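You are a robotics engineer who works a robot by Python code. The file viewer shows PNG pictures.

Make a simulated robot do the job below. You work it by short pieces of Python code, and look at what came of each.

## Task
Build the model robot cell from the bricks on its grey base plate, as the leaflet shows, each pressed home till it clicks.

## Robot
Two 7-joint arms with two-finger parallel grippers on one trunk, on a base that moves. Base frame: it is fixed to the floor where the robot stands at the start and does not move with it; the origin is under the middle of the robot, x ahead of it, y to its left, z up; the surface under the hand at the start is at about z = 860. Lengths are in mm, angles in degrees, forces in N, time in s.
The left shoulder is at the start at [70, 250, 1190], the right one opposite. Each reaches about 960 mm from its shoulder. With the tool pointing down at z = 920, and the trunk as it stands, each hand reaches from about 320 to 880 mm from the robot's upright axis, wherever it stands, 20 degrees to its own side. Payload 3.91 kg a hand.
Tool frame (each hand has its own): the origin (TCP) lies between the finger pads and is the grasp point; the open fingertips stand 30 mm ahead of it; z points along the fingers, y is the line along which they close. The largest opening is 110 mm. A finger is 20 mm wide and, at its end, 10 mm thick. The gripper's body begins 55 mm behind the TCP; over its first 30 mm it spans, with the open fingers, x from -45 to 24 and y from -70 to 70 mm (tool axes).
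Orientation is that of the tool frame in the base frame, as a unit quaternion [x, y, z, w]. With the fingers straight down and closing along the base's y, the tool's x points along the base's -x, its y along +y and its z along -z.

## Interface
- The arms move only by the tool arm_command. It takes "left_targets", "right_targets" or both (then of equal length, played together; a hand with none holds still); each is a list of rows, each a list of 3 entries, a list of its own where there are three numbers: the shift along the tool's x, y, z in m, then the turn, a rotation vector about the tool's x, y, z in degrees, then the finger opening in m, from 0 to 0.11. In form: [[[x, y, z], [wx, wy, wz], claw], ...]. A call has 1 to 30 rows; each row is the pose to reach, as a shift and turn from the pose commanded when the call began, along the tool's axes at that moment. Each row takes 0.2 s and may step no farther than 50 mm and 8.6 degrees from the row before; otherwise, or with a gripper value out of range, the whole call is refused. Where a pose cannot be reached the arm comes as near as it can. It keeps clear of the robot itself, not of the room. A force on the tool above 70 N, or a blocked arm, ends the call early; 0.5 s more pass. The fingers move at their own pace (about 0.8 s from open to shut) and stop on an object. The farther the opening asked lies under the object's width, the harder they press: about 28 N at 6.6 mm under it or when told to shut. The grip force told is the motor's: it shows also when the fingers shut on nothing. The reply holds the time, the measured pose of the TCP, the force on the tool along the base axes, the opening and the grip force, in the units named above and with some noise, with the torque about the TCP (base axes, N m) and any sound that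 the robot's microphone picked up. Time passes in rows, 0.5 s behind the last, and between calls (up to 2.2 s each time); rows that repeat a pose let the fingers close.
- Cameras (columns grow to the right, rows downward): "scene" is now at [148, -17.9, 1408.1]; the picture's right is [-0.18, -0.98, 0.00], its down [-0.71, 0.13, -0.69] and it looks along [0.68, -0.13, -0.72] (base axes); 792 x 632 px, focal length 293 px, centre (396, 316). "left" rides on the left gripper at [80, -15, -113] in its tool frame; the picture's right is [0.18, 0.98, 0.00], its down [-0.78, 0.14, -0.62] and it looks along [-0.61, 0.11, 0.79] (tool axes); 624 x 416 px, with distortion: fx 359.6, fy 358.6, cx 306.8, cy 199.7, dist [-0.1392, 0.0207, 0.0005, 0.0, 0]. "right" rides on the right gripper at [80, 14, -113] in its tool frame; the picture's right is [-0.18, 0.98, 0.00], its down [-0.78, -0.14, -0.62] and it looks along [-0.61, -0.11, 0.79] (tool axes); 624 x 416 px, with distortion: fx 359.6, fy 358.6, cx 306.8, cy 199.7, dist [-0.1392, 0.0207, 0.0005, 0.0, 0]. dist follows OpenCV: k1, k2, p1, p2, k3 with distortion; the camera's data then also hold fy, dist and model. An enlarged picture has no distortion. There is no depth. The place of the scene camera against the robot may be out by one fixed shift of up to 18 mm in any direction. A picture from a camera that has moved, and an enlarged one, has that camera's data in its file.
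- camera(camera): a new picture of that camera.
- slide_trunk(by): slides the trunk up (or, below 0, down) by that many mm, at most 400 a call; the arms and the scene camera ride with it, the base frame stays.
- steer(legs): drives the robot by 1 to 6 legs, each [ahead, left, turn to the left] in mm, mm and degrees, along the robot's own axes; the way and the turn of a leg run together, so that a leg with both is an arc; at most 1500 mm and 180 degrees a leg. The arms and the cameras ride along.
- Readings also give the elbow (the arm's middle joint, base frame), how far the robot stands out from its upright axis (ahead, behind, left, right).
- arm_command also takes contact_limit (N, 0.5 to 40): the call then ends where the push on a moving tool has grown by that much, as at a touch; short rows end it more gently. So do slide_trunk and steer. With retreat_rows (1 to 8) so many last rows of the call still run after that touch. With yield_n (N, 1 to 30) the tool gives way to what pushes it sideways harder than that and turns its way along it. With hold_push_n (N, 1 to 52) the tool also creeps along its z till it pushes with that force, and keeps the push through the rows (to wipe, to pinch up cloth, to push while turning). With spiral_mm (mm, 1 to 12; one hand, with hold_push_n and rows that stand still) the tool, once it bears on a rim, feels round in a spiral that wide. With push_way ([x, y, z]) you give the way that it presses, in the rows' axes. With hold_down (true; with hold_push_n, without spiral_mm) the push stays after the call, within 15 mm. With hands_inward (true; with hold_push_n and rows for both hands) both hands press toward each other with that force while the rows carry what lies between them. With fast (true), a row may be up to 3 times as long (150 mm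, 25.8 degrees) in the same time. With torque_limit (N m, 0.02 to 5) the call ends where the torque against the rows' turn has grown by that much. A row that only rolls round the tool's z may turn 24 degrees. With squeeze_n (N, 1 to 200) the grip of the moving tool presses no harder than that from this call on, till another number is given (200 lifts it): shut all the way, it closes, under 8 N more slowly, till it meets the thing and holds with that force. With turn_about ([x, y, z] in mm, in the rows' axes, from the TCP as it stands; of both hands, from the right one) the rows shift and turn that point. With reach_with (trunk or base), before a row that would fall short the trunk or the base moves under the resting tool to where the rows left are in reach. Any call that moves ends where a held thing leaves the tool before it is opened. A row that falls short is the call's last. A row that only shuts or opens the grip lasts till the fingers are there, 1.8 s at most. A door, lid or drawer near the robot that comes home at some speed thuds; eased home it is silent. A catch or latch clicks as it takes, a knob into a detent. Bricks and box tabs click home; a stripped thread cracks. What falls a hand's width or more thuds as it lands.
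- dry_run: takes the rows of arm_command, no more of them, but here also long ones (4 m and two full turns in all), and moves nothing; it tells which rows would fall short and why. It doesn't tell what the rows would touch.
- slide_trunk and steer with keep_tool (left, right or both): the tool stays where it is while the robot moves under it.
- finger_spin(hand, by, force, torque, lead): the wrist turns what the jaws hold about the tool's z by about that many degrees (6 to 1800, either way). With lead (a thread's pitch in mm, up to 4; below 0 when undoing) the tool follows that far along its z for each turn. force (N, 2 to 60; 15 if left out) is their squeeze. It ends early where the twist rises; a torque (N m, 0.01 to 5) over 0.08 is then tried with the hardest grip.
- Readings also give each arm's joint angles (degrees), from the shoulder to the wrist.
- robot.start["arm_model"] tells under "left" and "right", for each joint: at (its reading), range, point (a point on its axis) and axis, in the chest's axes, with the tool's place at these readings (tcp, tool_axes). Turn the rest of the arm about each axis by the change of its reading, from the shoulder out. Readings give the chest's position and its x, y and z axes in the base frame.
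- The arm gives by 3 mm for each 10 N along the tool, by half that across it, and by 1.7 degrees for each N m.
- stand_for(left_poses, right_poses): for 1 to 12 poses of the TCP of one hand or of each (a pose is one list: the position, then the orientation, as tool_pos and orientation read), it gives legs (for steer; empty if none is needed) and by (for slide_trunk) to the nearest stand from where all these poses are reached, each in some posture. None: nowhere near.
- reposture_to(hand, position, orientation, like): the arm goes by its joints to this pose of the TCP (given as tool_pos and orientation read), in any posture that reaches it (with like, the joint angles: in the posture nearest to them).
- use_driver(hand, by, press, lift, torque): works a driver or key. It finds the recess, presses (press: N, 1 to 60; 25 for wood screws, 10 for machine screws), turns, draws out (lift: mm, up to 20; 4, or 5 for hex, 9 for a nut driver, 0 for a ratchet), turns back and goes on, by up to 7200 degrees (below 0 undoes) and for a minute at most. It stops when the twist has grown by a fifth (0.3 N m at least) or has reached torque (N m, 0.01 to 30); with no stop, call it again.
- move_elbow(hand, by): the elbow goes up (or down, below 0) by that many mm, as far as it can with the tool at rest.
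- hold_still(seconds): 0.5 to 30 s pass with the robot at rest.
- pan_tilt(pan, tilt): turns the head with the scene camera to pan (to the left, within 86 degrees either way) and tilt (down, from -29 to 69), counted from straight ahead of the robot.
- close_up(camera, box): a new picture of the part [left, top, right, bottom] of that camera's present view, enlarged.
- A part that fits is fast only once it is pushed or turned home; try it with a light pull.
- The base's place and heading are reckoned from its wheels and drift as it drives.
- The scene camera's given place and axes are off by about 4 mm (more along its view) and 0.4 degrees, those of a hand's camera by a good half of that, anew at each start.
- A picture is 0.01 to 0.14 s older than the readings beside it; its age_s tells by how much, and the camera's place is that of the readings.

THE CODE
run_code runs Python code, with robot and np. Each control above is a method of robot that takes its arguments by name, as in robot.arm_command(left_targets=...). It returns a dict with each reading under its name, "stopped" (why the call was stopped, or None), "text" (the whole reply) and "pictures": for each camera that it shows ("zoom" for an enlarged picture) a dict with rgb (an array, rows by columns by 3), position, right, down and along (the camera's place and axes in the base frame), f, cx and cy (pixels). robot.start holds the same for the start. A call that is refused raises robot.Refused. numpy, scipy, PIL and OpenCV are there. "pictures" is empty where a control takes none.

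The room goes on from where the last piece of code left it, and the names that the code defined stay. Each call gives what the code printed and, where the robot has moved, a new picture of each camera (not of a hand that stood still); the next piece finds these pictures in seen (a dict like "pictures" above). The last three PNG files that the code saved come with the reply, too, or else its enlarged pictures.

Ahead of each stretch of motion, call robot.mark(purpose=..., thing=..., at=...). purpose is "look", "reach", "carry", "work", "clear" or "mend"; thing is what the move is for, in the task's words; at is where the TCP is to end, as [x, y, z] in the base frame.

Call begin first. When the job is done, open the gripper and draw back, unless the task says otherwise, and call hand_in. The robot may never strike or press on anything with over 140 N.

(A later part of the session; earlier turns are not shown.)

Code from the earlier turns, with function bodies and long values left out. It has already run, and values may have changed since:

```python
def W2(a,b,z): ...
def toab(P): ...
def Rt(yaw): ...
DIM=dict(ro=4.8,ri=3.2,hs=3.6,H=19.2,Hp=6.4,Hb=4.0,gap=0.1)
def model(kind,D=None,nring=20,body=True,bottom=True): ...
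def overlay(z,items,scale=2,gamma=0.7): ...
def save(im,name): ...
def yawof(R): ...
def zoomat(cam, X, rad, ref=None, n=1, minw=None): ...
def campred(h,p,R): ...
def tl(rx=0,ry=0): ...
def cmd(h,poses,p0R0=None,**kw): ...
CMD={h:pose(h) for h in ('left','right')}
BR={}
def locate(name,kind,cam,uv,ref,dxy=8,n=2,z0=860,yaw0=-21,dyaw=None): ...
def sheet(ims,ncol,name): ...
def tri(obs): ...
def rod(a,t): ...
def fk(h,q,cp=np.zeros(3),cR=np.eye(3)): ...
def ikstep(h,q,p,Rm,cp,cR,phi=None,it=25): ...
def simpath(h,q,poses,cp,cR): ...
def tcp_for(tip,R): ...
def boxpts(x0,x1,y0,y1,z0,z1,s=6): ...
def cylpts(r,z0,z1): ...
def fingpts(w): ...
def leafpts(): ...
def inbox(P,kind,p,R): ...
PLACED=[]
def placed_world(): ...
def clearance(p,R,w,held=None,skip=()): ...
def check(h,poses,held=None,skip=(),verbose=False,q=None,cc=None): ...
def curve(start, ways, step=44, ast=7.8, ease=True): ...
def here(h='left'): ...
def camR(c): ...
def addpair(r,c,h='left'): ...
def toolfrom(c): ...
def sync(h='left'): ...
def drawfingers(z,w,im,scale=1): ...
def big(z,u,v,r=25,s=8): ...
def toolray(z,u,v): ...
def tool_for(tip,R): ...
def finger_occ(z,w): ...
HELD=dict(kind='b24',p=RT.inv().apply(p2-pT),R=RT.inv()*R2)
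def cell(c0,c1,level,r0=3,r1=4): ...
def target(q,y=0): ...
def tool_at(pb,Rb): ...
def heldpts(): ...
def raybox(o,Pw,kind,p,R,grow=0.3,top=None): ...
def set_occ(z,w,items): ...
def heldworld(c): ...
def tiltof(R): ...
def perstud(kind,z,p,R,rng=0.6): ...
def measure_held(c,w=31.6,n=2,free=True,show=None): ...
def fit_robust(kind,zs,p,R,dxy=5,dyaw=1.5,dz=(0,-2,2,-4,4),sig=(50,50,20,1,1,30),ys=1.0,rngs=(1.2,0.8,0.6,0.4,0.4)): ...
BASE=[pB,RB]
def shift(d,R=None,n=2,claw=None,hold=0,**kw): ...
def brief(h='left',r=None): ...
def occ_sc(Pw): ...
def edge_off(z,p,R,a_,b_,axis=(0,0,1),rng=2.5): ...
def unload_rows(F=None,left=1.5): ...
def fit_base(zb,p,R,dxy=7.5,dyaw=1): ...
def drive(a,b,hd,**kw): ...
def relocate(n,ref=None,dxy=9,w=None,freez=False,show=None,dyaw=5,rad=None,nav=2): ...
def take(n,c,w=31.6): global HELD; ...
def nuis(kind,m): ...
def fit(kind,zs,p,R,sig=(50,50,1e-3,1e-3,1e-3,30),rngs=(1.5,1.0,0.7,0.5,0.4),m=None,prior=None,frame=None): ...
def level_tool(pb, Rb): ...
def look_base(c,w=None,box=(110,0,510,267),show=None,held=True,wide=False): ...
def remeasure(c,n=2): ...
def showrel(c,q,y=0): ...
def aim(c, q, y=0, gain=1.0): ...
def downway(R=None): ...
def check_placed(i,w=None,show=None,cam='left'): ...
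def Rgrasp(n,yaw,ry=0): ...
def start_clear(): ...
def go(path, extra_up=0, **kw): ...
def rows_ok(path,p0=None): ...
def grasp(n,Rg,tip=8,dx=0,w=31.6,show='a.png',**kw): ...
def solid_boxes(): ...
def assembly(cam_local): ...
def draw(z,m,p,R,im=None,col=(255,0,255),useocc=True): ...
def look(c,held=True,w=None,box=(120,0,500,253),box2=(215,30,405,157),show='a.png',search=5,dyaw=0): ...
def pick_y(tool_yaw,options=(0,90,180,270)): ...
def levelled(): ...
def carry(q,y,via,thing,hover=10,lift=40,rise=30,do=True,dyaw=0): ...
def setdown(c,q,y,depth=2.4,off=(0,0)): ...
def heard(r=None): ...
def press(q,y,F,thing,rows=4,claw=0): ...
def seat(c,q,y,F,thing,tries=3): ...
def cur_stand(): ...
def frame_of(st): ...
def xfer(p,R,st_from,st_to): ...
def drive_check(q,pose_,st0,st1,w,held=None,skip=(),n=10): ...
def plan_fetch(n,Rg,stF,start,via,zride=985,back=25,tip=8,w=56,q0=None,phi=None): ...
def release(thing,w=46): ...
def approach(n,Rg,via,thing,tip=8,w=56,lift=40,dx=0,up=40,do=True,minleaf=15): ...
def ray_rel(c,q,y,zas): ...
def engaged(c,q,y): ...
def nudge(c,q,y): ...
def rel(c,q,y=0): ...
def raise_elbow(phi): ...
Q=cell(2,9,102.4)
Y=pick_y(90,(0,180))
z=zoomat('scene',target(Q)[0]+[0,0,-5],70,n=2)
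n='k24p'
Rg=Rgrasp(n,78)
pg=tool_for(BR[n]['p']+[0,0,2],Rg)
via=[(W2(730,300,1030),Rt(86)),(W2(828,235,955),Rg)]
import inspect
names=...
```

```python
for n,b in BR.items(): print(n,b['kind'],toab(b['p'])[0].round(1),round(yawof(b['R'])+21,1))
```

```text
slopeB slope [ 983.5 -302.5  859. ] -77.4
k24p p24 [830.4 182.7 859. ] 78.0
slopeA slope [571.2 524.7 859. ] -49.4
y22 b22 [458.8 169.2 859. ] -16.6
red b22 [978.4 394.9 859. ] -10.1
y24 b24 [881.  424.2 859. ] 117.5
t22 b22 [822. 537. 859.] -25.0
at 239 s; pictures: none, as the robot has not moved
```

```python
for v in ['P9','P10','P11','P12']:
    x=globals()[v]; print(v,type(x),getattr(x,'shape',None))
ims=[globals()[v] for v in ['P9','P10','P11','P12']]
try:
    ims=[np.array(i) if not isinstance(i,dict) else i['rgb'] for i in ims]
    h=max(i.shape[0] for i in ims); w_=max(i.shape[1] for i in ims)
    pad=[np.pad(i,((0,h-i.shape[0]),(0,w_-i.shape[1]),(0,0))) for i in ims]
    save(np.vstack([np.hstack(pad[:2]),np.hstack(pad[2:])]),'leaf.png')
except Exception as e: print(e)
sc=robot.camera(camera='scene')['pictures']['scene']; save(sc['rgb'],'sc.png')
```

```text
P9 <class 'dict'> None
P10 <class 'dict'> None
P11 <class 'dict'> None
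P12 <class 'dict'> None
at 239 s; pictures: leaf.png, sc.png
```

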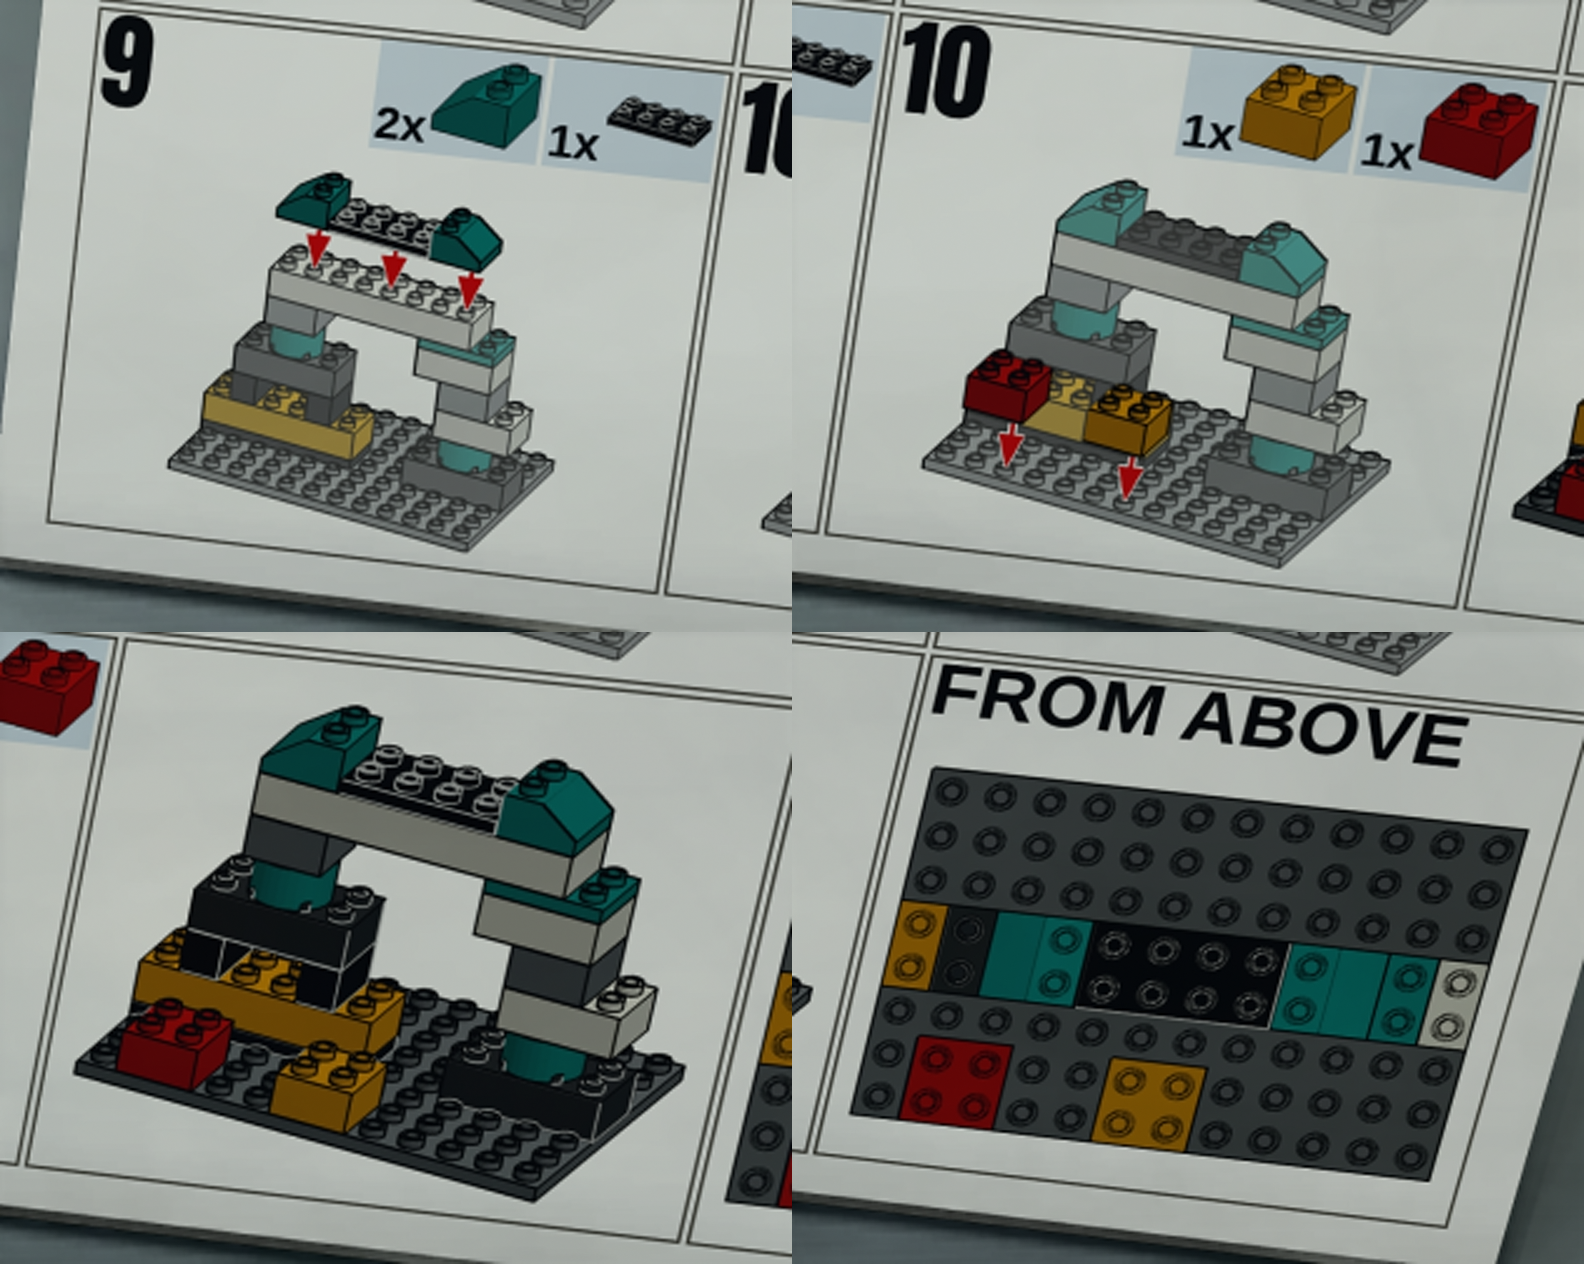

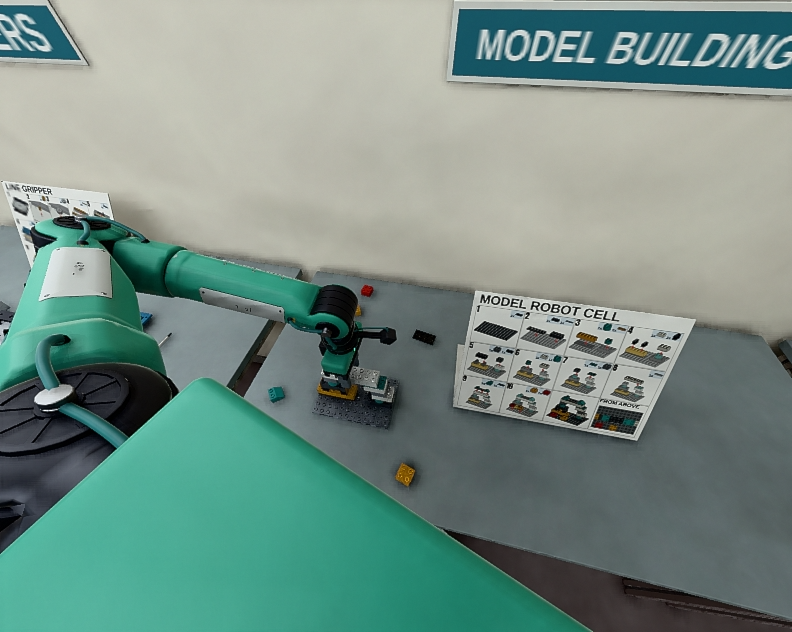

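```python
n='k24p'; Rg=Rgrasp(n,78); via=[(W2(730,300,1030),Rt(86)),(W2(828,235,955),Rg)]
c=approach(n,Rg,via,'black 2x4 plate',lift=34,tip=2,up=36)
```

```text
check n=10 {'leaf': (42, 7), 'wall': (165, 8), 'table': (38, 9), 'loose': (99, 0), 'model': (13, 0), 'arm': (112, 9), 'jmargin': (9, 0), 'ik': (0, 9)} end q [  69.   39.  -94.   86. -105.   72.  -34.] swivel 87
t=241.2 ab=[830.4 179.7 930. ] F=[-0.5, -0.2, 0.4] Fm=None T=[0.01, -0.01, 0.03] w=55.3 g=0.1 q=[69, 40, -94, 87, -106, 72, -34] sw=88 clr=111 stopped=None
k24p [831.7 180.3 858.4] yaw 78.2 shift [ 1.3 -2.4 -0.6] 0.86 0.063
at 241 s; pictures: scene, left, b.png
```

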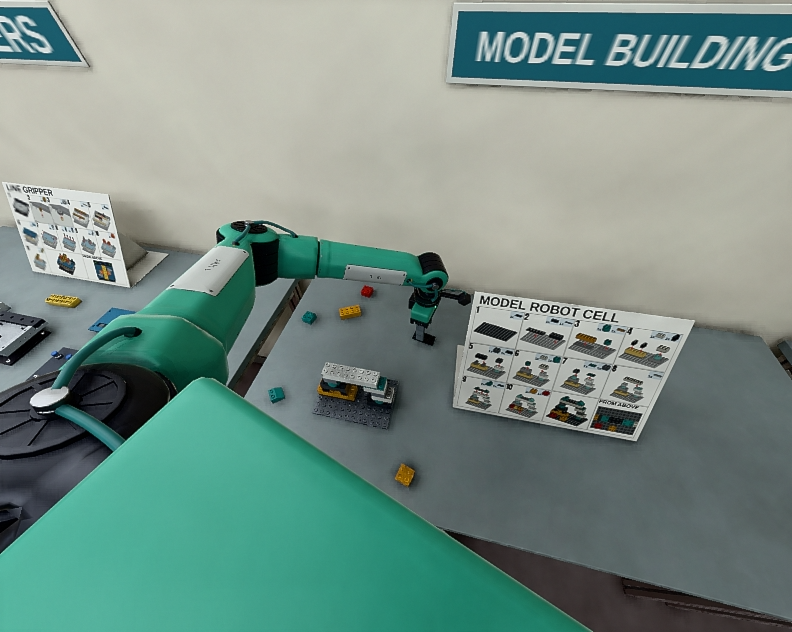

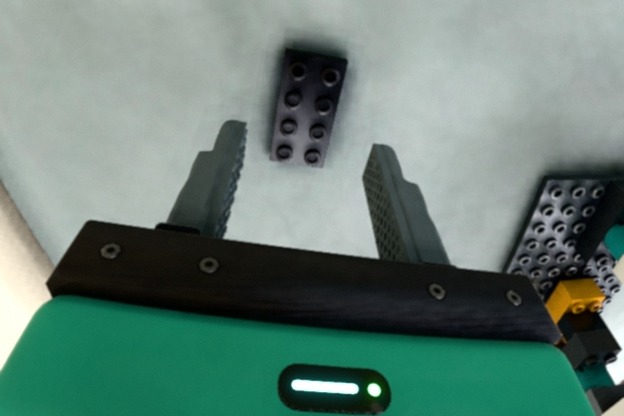

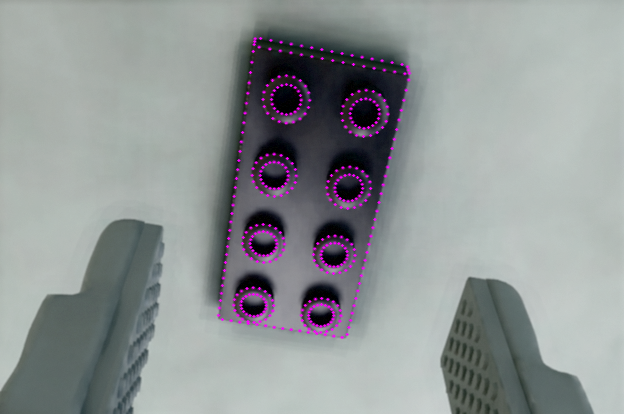

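```python
c=grasp(n,Rgrasp(n,78),tip=1.8,show='b.png'); HELD['lev']=levelled()
Q=cell(4,7,121.6); Y=pick_y(90,(0,180)); print(Y)
via=[(W2(828,235,960),CMD['left'][1]),(W2(730,300,1040),Rt(86))]
_=carry(Q,Y,via,'black 2x4 plate',lift=35,hover=10.5,rise=15,do=False)
```

```text
clear {'leaf': 51, 'wall': 163, 'table': 1, 'loose': 99, 'model': 125}
t=243.1 ab=[831.5 178.7 891.9] F=[-0.4, -0.4, -0.7] Fm=None T=[-0.02, 0.0, 0.03] w=31.0 g=28.6 q=[66, 38, -94, 84, -108, 69, -34] sw=87 clr=116 stopped=None
held k24p foot rel tips [0.55 0.16 2.8 ] tilt [-0.21 -0.91] yaw 78.17 tool yaw 78.52 0.89 0.066
0
check n=11 {'leaf': (43, 1), 'wall': (164, 0), 'table': (4, 0), 'loose': (99, 0), 'model': (6, 10), 'arm': (116, 0), 'jmargin': (7, 9), 'ik': (0, 10)} end q [  69.   72.  -95.  137. -113.   79.   -5.] swivel 84
at 243 s; pictures: scene, left, b.png
```

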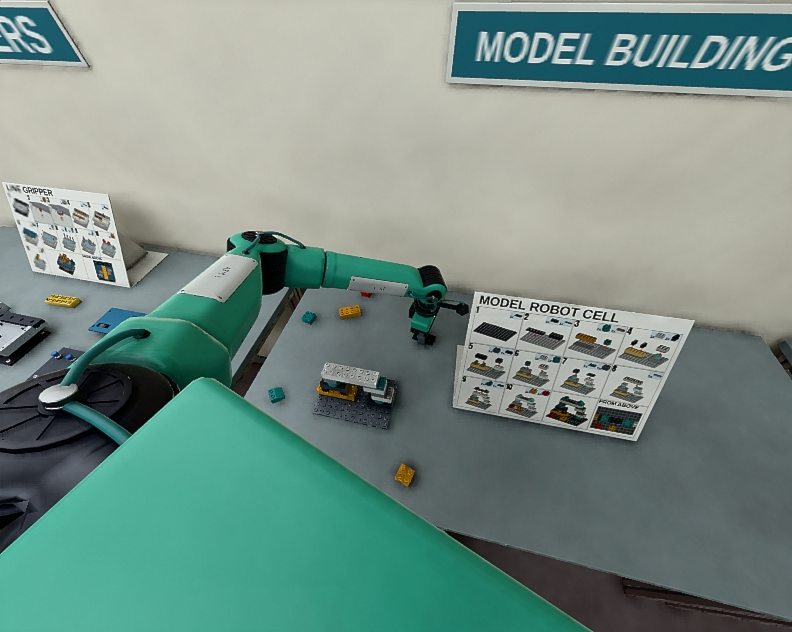

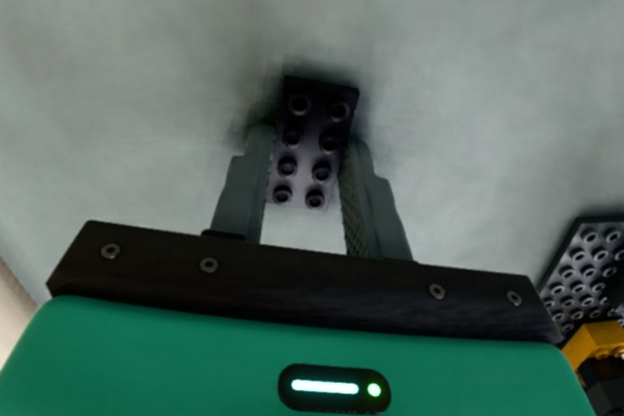

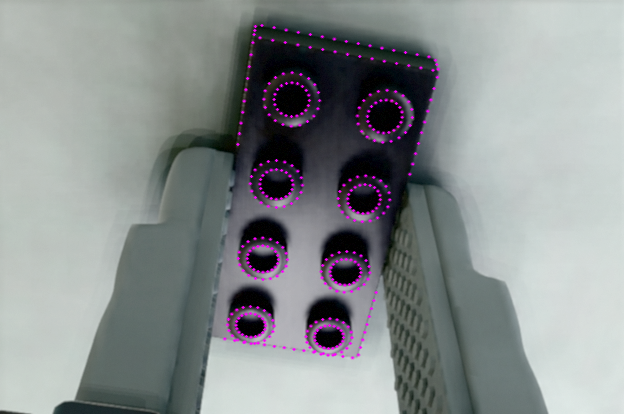

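```python
c=carry(Q,Y,via,'black 2x4 plate',lift=35,hover=10.5,rise=15)
```

```text
check n=11 {'leaf': (43, 1), 'wall': (164, 0), 'table': (4, 0), 'loose': (99, 0), 'model': (6, 10), 'arm': (116, 0), 'jmargin': (7, 9), 'ik': (0, 10)} end q [  69.   72.  -95.  137. -113.   79.   -5.] swivel 84
t=246.1 ab=[ 612.5  321.2 1032.6] F=[-0.1, -0.8, -0.7] Fm=None T=[0.0, -0.02, -0.03] w=31.0 g=27.8 q=[69, 72, -94, 137, -112, 79, -5] sw=85 clr=313 stopped=None
held moved [ 0.27 -0.09 -0.34] [0.13 0.29 0.01] foot rel tips [0.82 0.07 2.46] 0.89 0.065 [-0.04  0.   -0.13]
base [612.19 322.54 858.95] 89.79 [ 0.04 -0.28] 2425 0.76 0.099
rel [-0.58 -0.24 11.84] [ 0.05 -0.24 -0.09]
at 246 s; pictures: scene, left, a.png
```

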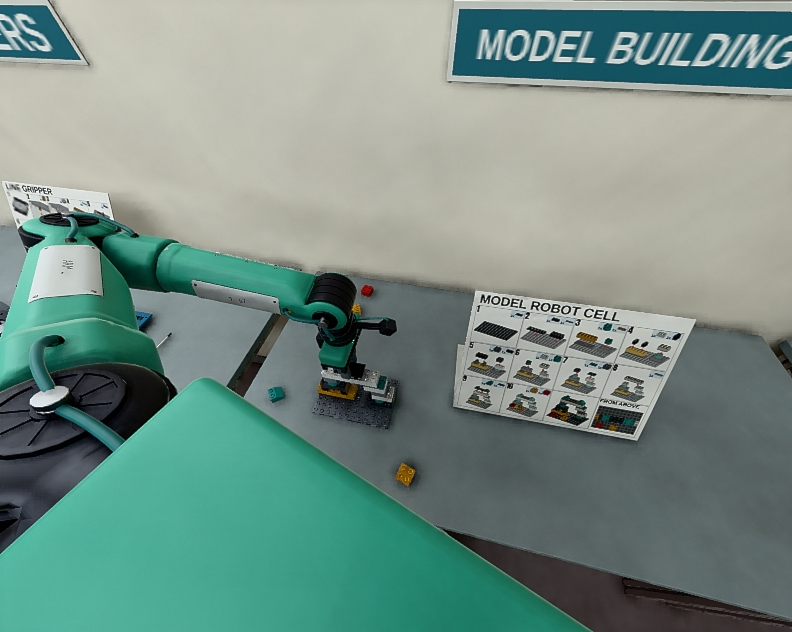

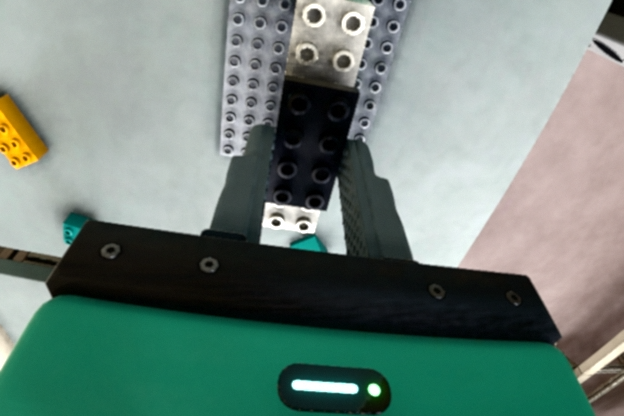

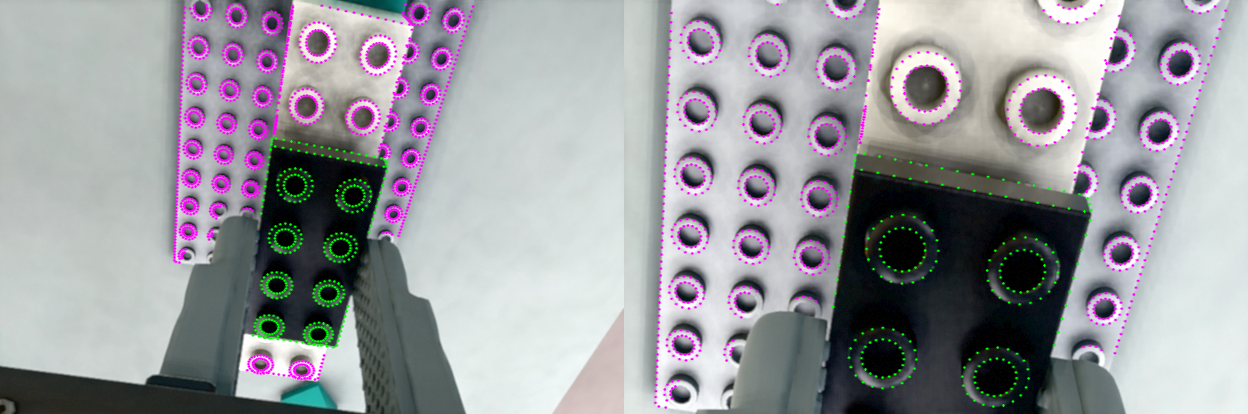

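```python
c=seat(c,Q,Y,27,'black 2x4 plate',tries=2); print(heard())
```

```text
t=247.0 ab=[ 613.7  320.3 1024.1] F=[0.8, 1.2, 5.6] Fm=None T=[0.03, 0.02, 0.03] w=31.0 g=28.0 q=[69, 72, -95, 136, -114, 78, -4] sw=84 clr=310 stopped=None
held moved [-0.16  0.03  0.19] [ 0.07 -0.15  0.  ] foot rel tips [0.66 0.1  2.65] 0.9 0.067 [-0.05  0.01 -0.1 ]
base [612.71 322.48 858.51] 89.78 [ 0.03 -0.34] 2385 0.79 0.089
rel [0.26 0.01 3.22] [-0.05 -0.43 -0.09]
t=248.0 ab=[ 613.4  322.  1019.4] F=[1.8, 4.1, 20.2] Fm=[1.81, 3.09, 18.01] T=[0.09, -0.04, 0.01] w=31.0 g=27.8 q=[68, 71, -96, 136, -114, 78, -4] sw=84 clr=309 stopped=None
   >> ['heard: click']
held moved [ 0.05 -0.04 -0.21] [ 0.05  0.08 -0.02] foot rel tips [0.72 0.06 2.44] 0.9 0.066 [-0.04  0.01 -0.09]
base [613.76 322.26 859.93] 89.8 [-0.1  -0.39] 2373 0.79 0.094
rel [ 0.18 -0.04 -0.04] [-0.31 -0.4  -0.11]
True
at 248 s; pictures: scene, left, a.png
```

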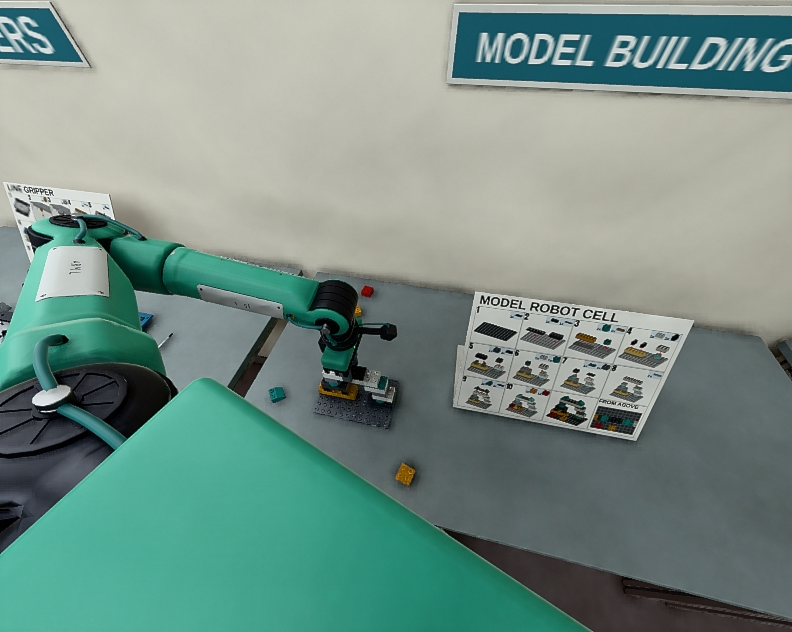

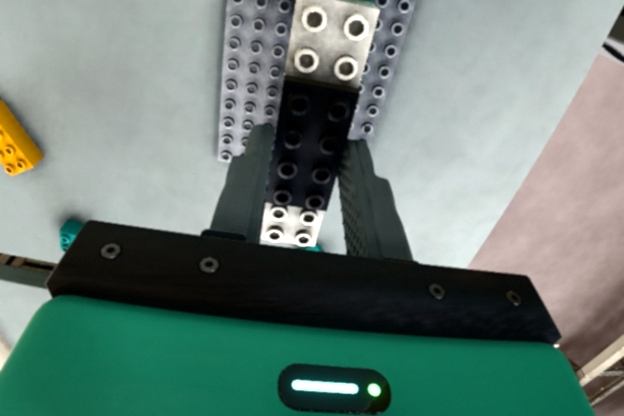

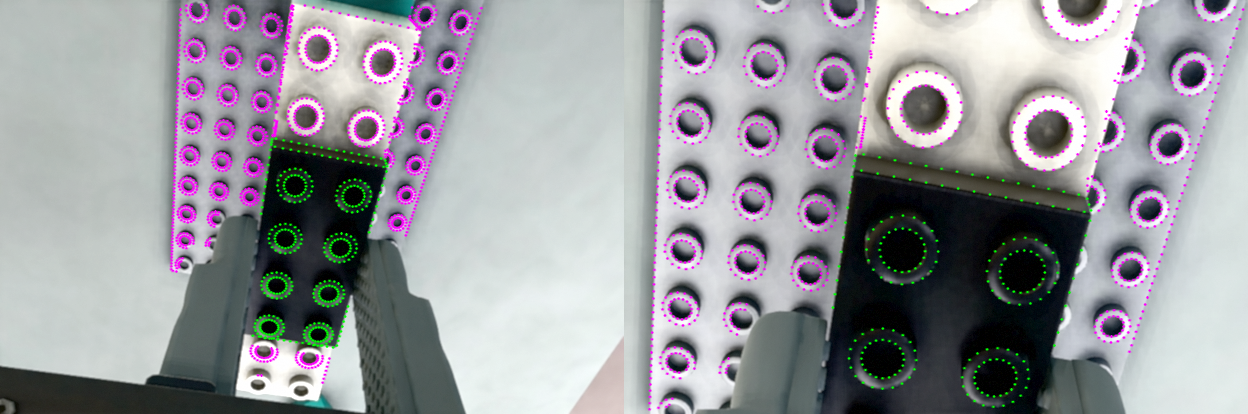

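```python
PLACED.append(('p24',Q,Y)); c=release('black 2x4 plate')
n='slopeA'; Rg=Rgrasp(n,131); print(yawof(Rg)+201)
via=[(W2(600,440,1035),Rt(110))]
_=approach(n,Rg,via,'teal slope',lift=26,tip=5.5,up=40,do=False)
z=zoomat('scene',BR[n]['p']+[0,0,10],40); save(overlay(z,[('slope',BR[n]['p'],BR[n]['R'])],1),'b.png')
```

```text
t=248.9 ab=[ 613.   319.4 1020.3] F=[-0.1, -0.5, -0.4] Fm=None T=[0.0, -0.02, 0.0] w=46.0 g=0.1 q=[68, 72, -95, 136, -114, 78, -4] sw=84 clr=310 stopped=None
130.64688315294865
check n=8 {'leaf': (188, 0), 'wall': (387, 0), 'table': (46, 7), 'loose': (99, 0), 'model': (17, 0), 'arm': (324, 0), 'jmargin': (6, 2), 'ik': (0, 7)} end q [  59.   97. -107.  128. -121.   51.    9.] swivel 56
at 249 s; pictures: scene, left, b.png
```

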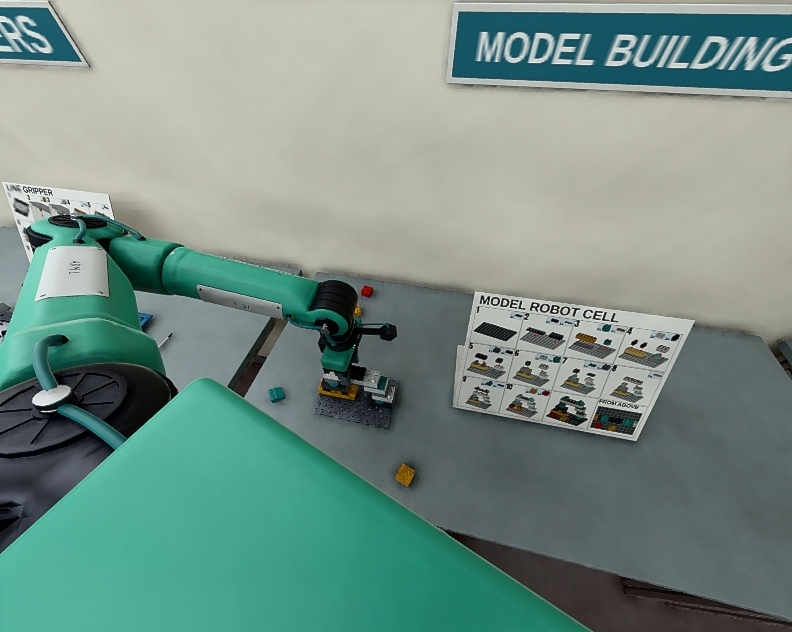

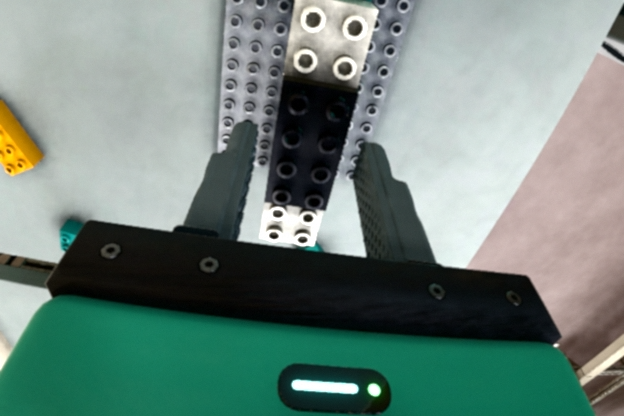

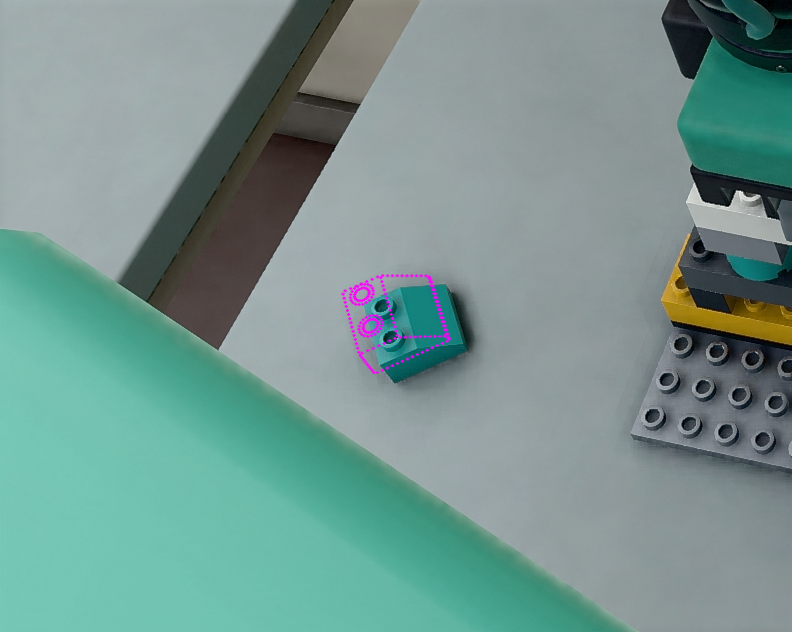

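```python
c=approach(n,Rg,via,'teal slope',lift=26,tip=5.5,up=40)
```

```text
check n=8 {'leaf': (188, 0), 'wall': (387, 0), 'table': (46, 7), 'loose': (99, 0), 'model': (17, 0), 'arm': (324, 0), 'jmargin': (6, 2), 'ik': (0, 7)} end q [  59.   97. -107.  128. -121.   51.    9.] swivel 56
t=251.1 ab=[573.1 522.8 934.3] F=[-0.6, -1.3, -1.2] Fm=None T=[0.01, -0.02, -0.04] w=55.9 g=0.1 q=[56, 98, -105, 128, -120, 50, 9] sw=56 clr=481 stopped=None
slopeA [571.9 523.5 858.8] yaw -50.3 shift [ 0.7 -1.2 -0.2] 0.89 0.047
at 251 s; pictures: scene, left, b.png
```

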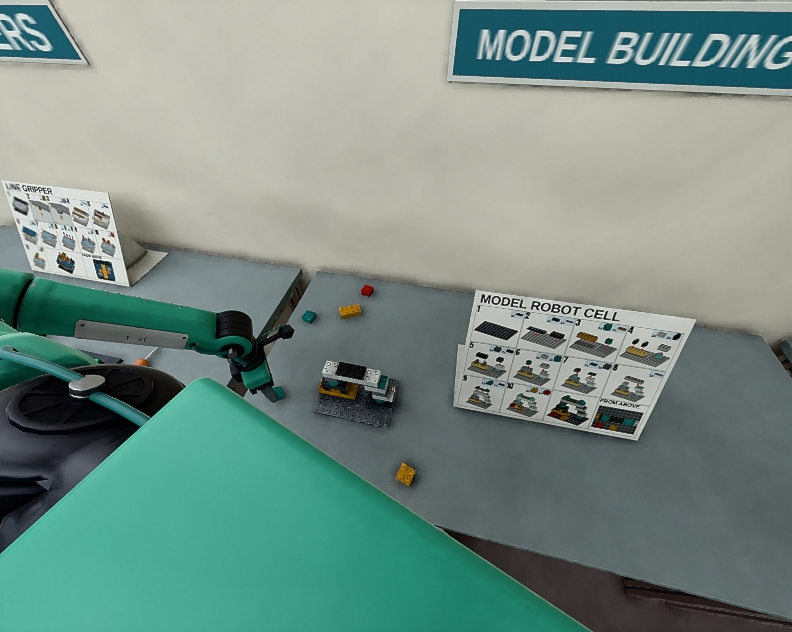

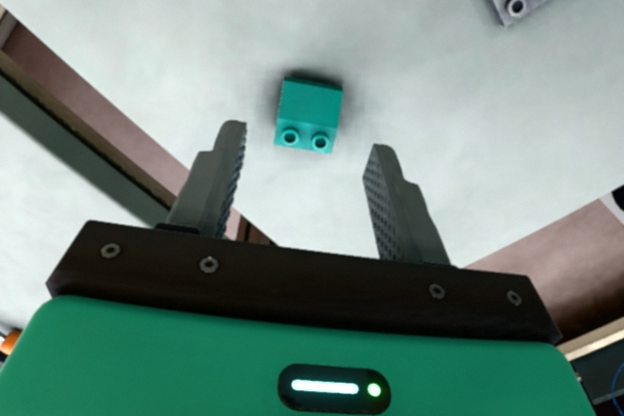

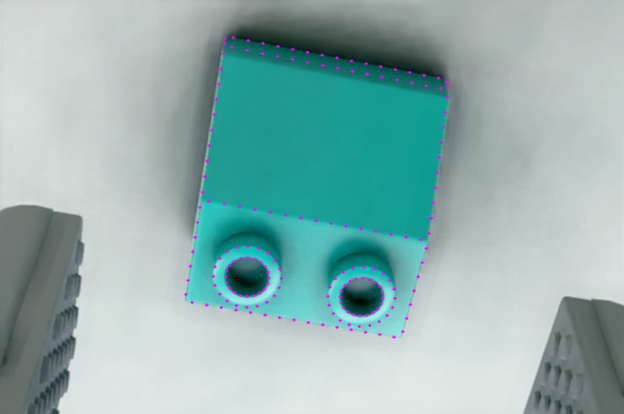

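```python
z=zoomat('left',BR[n]['p']+[0,0,13],28,ref=c,n=3); finger_occ(z,56)
for hl in (4,5,5.6,6,6.4,6.8,7.2,8):
    DIM['hl']=hl; p_,R_,inf=fit('slope',[z],BR[n]['p'],BR[n]['R'],sig=(50,50,3,1e-3,1e-3,30),rngs=(0.6,0.4,0.4),m=model('slope'))
    print(hl,toab(p_)[0].round(2),inf['inl'],inf['med'])
DIM['hl']=6.4
save(overlay(z,[('slope',BR[n]['p'],BR[n]['R'])],1),'a.png')
c=grasp(n,Rgrasp(n,131),tip=5.5,dx=-2,show='b.png'); HELD['lev']=levelled()
Q=cell(8,9,121.6); Y=180; print(pick_y(90))
via=[(W2(590,470,1030),Rt(112)),(W2(612,340,1062),Rt(92))]
_=carry(Q,Y,via,'teal slope',lift=50,hover=13.5,rise=14,do=False)
```

```text
4 [571.87 523.5  858.74] 0.87 0.052
5 [571.88 523.5  858.75] 0.92 0.052
5.6 [571.96 523.45 858.89] 0.9 0.048
6 [571.8  523.59 858.53] 0.86 0.059
6.4 [571.78 523.62 858.47] 0.94 0.063
6.8 [571.88 523.54 858.68] 0.94 0.049
7.2 [571.97 523.45 858.9 ] 0.94 0.049
8 [571.93 523.49 858.81] 0.83 0.053
clear {'leaf': 358, 'wall': 390, 'table': 5, 'loose': 99, 'model': 49}
t=252.7 ab=[572.1 525.3 894.9] F=[-0.2, 1.4, 1.0] Fm=None T=[0.01, -0.01, -0.01] w=30.6 g=27.8 q=[53, 94, -107, 124, -126, 46, 12] sw=52 clr=476 stopped=None
held slopeA foot rel tips [3.13 0.18 6.19] tilt [-0.22  0.04] yaw -49.98 tool yaw 129.8 0.92 0.072
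180
check n=11 {'leaf': (146, 10), 'wall': (385, 10), 'table': (3, 0), 'loose': (99, 0), 'model': (3, 10), 'arm': (277, 10), 'jmargin': (5, 6), 'ik': (0, 10)} end q [  66.   63.  -88.  135. -111.   84.    0.] swivel 90
at 253 s; pictures: scene, left, a.png, b.png
```

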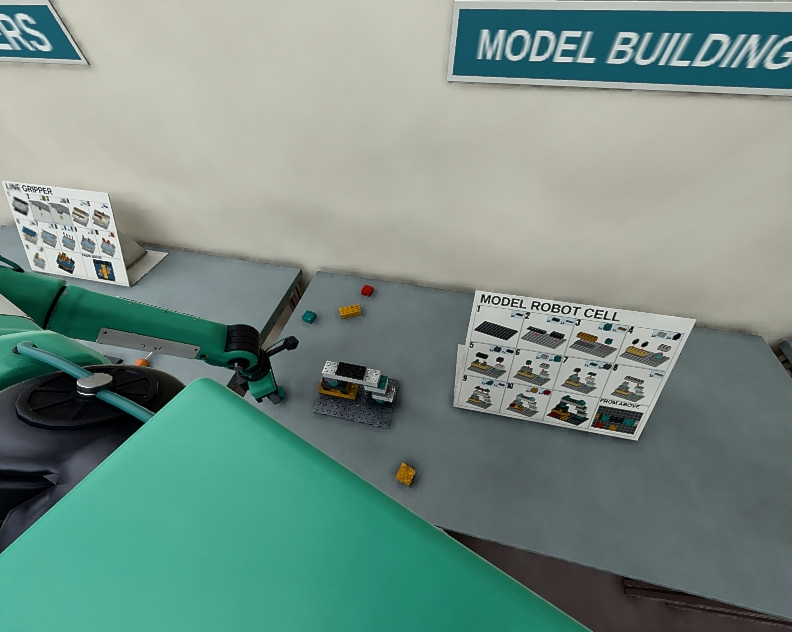

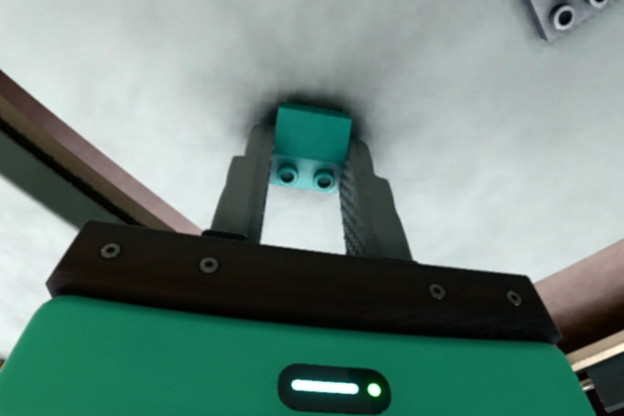

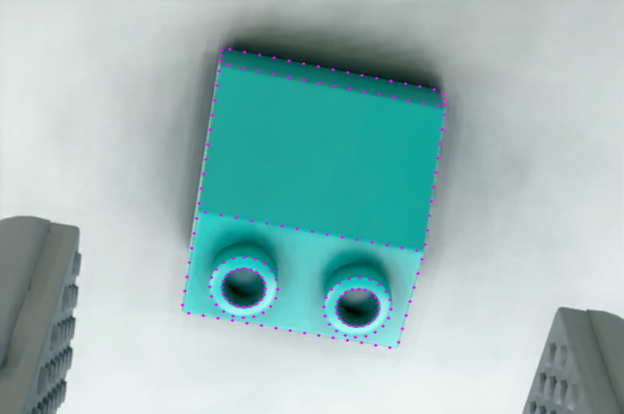

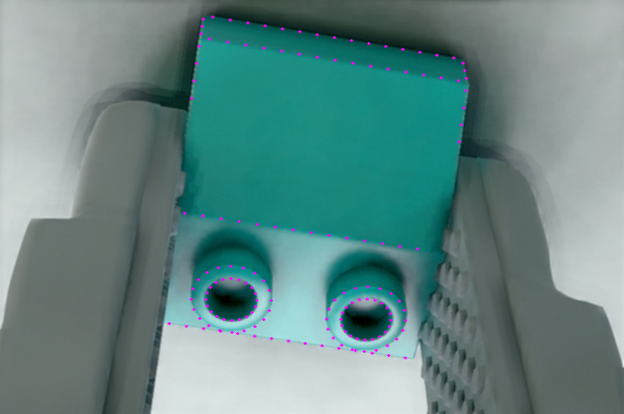

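```python
k_,p_,R_=heldworld(c); z=zoomat('left',p_+[0,0,13],24,ref=c,n=3); finger_occ(z,31.6)
for hl in (6.4,6.7,7.0,7.3,7.6):
    DIM['hl']=hl; p2_,R2_,inf=fit('slope',[z],p_,R_,sig=(50,50,3,1,1,30),rngs=(0.6,0.4,0.4),m=model('slope'))
    print(hl,(p2_-p_).round(2),tiltof(R2_).round(2),inf['inl'],inf['med'])
DIM['hl']=7.0
c=carry(Q,Y,via,'teal slope',lift=50,hover=13.5,rise=14)
```

```text
6.4 [-0.08  0.05 -0.09] [-0.37  0.05] 0.96 0.066
6.7 [-0.03 -0.01  0.04] [-0.34  0.15] 0.97 0.054
7.0 [ 0.05 -0.09  0.26] [-0.27  0.34] 0.95 0.043
7.3 [ 0.14 -0.21  0.51] [-0.23  0.48] 0.93 0.052
7.6 [ 0.16 -0.23  0.55] [-0.22  0.52] 0.89 0.051
check n=11 {'leaf': (146, 10), 'wall': (385, 10), 'table': (3, 0), 'loose': (99, 0), 'model': (3, 10), 'arm': (277, 10), 'jmargin': (5, 6), 'ik': (0, 10)} end q [  66.   63.  -88.  135. -111.   84.    0.] swivel 90
t=255.4 ab=[ 612.   270.4 1039.2] F=[-0.7, 0.4, 0.5] Fm=None T=[-0.01, -0.03, -0.01] w=30.6 g=28.1 q=[70, 63, -92, 136, -111, 83, 2] sw=89 clr=281 stopped=None
held moved [ 0.4  -0.15 -0.94] [ 0.02 -1.06  0.17] foot rel tips [3.53 0.03 5.26] 0.98 0.07 [-0.05  0.02 -0.04]
base [613.66 320.65 858.74] 89.82 [-0.01 -0.16] 3134 0.75 0.106
rel [-3.8   2.35 16.1 ] [ 0.14 -0.89 -0.25]
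at 255 s; pictures: scene, left, a.png
```

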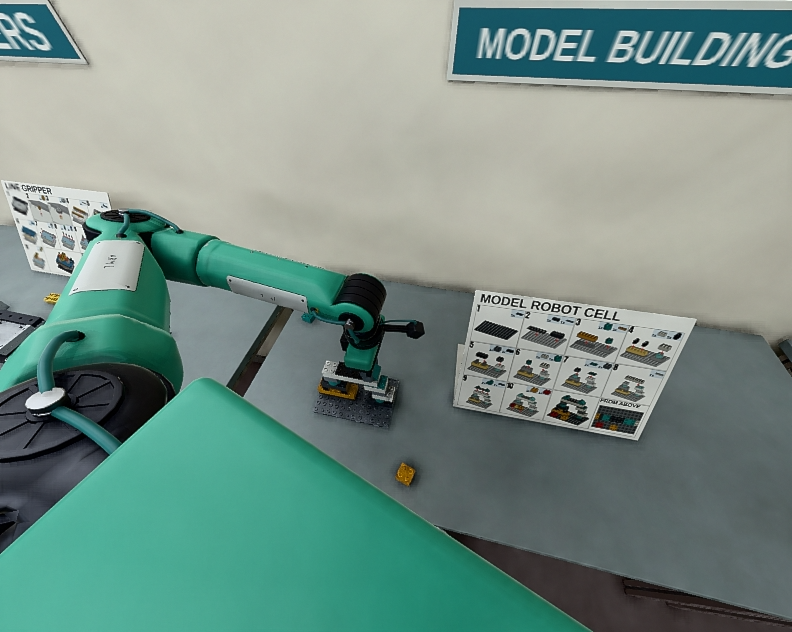

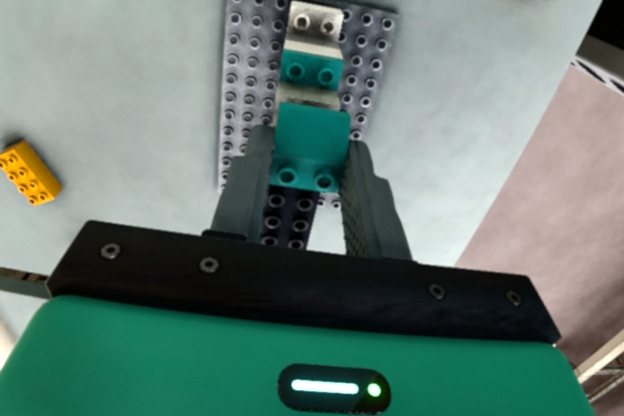

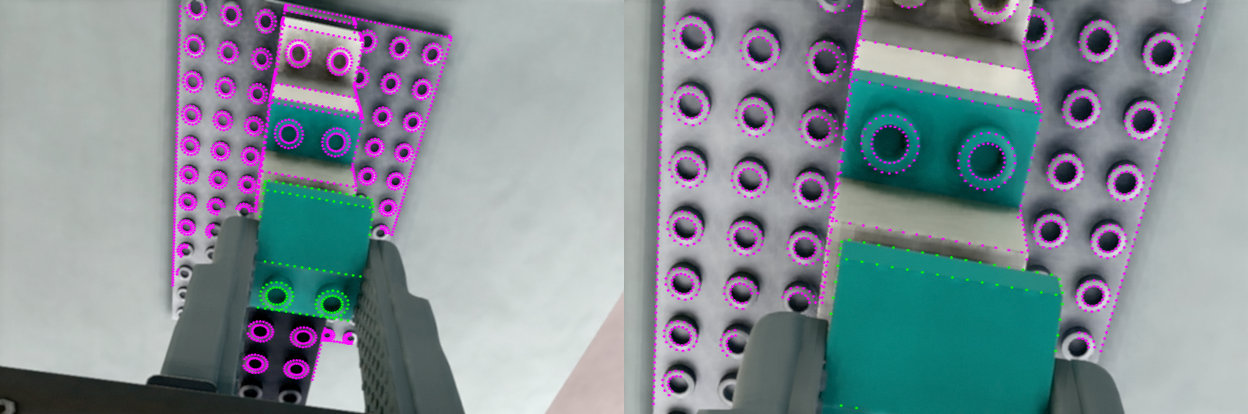

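```python
DIM['hl']=6.72
remeasure(c); showrel(c,Q,Y)
d,e=rel(c,Q,Y); pa,Ra=aim(c,Q,Y); pa=pa+BASE[1].apply([-0.4,0,0]); h=d[2]-8.2
r=cmd('left',[(pa-[0,0,h*0.5],Ra,0),(pa-[0,0,h],Ra,0)]); brief(); c=sync()
remeasure(c); look(c,search=3); showrel(c,Q,Y)
```

```text
held moved [-0.15  0.05  0.22] [ 0.02 -0.    0.01] foot rel tips [3.37 0.07 5.48] 0.93 0.056 [-0.05  0.02 -0.04]
rel [-3.65  2.4  15.88] [ 0.12 -0.89 -0.26]
t=256.0 ab=[ 614.1  275.3 1031.2] F=[0.0, 0.6, 0.0] Fm=None T=[0.01, 0.0, 0.02] w=30.6 g=28.2 q=[70, 64, -93, 136, -112, 82, 1] sw=88 clr=279 stopped=None
held moved [-0.05  0.03  0.1 ] [-0.01  0.08  0.07] foot rel tips [3.33 0.11 5.58] 0.94 0.064 [-0.04  0.02 -0.03]
base [613.19 321.95 857.63] 89.77 [-0.07 -0.15] 3061 0.75 0.102
rel [ 1.09 -0.37  7.86] [ 0.2  -0.88 -0.29]
at 256 s; pictures: scene, left, a.png
```

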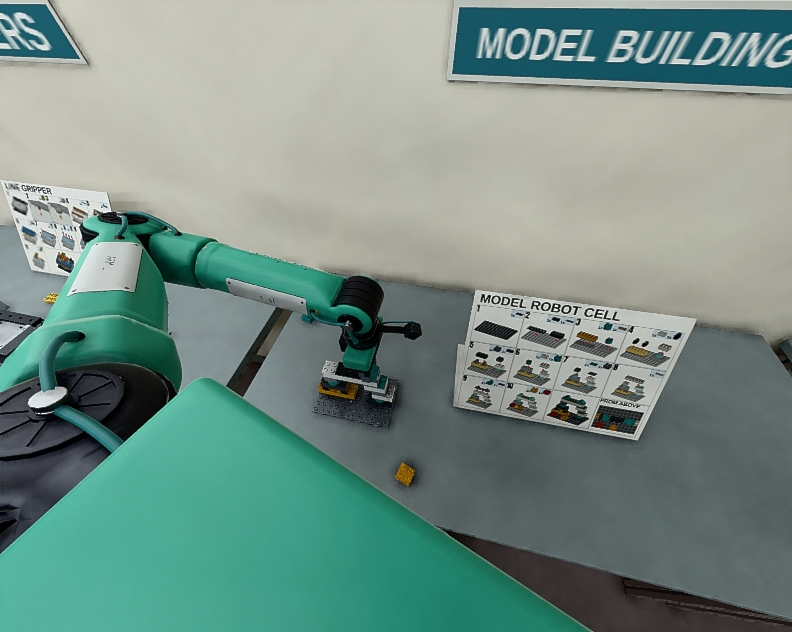

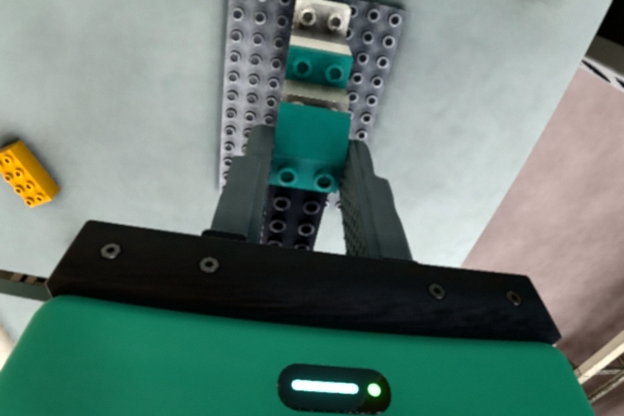

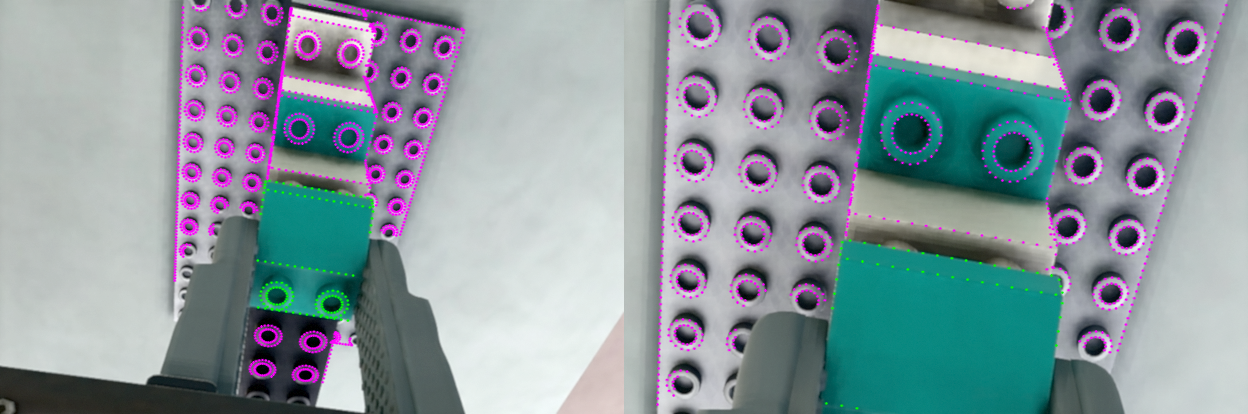

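```python
d,e=rel(c,Q,Y); pa,Ra=aim(c,Q,Y); pa=pa+BASE[1].apply([-0.25,0,0]); h=d[2]-2.4
r=cmd('left',[(pa-[0,0,0.5],Ra,0),(pa-[0,0,h*0.55],Ra,0),(pa-[0,0,h],Ra,0)]); brief(); c=sync()
remeasure(c); look(c,search=3); showrel(c,Q,Y); print(engaged(c,Q,Y), ray_rel(c,Q,Y,4.3), ray_rel(c,Q,Y,3.3))
```

```text
t=256.8 ab=[ 615.   274.3 1027.5] F=[-0.3, 0.7, 4.7] Fm=None T=[0.0, 0.15, -0.03] w=30.6 g=28.2 q=[69, 64, -93, 135, -112, 82, 1] sw=88 clr=276 stopped=None
held moved [ 0.16 -0.02 -0.16] [ 0.01  0.17 -0.05] foot rel tips [3.49 0.08 5.42] 0.94 0.064 [-0.04  0.01 -0.03]
base [613.55 321.7  859.24] 89.73 [-0.07 -0.21] 2950 0.73 0.107
rel [-0.09 -1.16  4.19] [ 0.29 -0.73  0.23]
False [-0.15773905 -1.17102967] [ 0.44871607 -1.05011941]
at 257 s; pictures: scene, left, a.png
```

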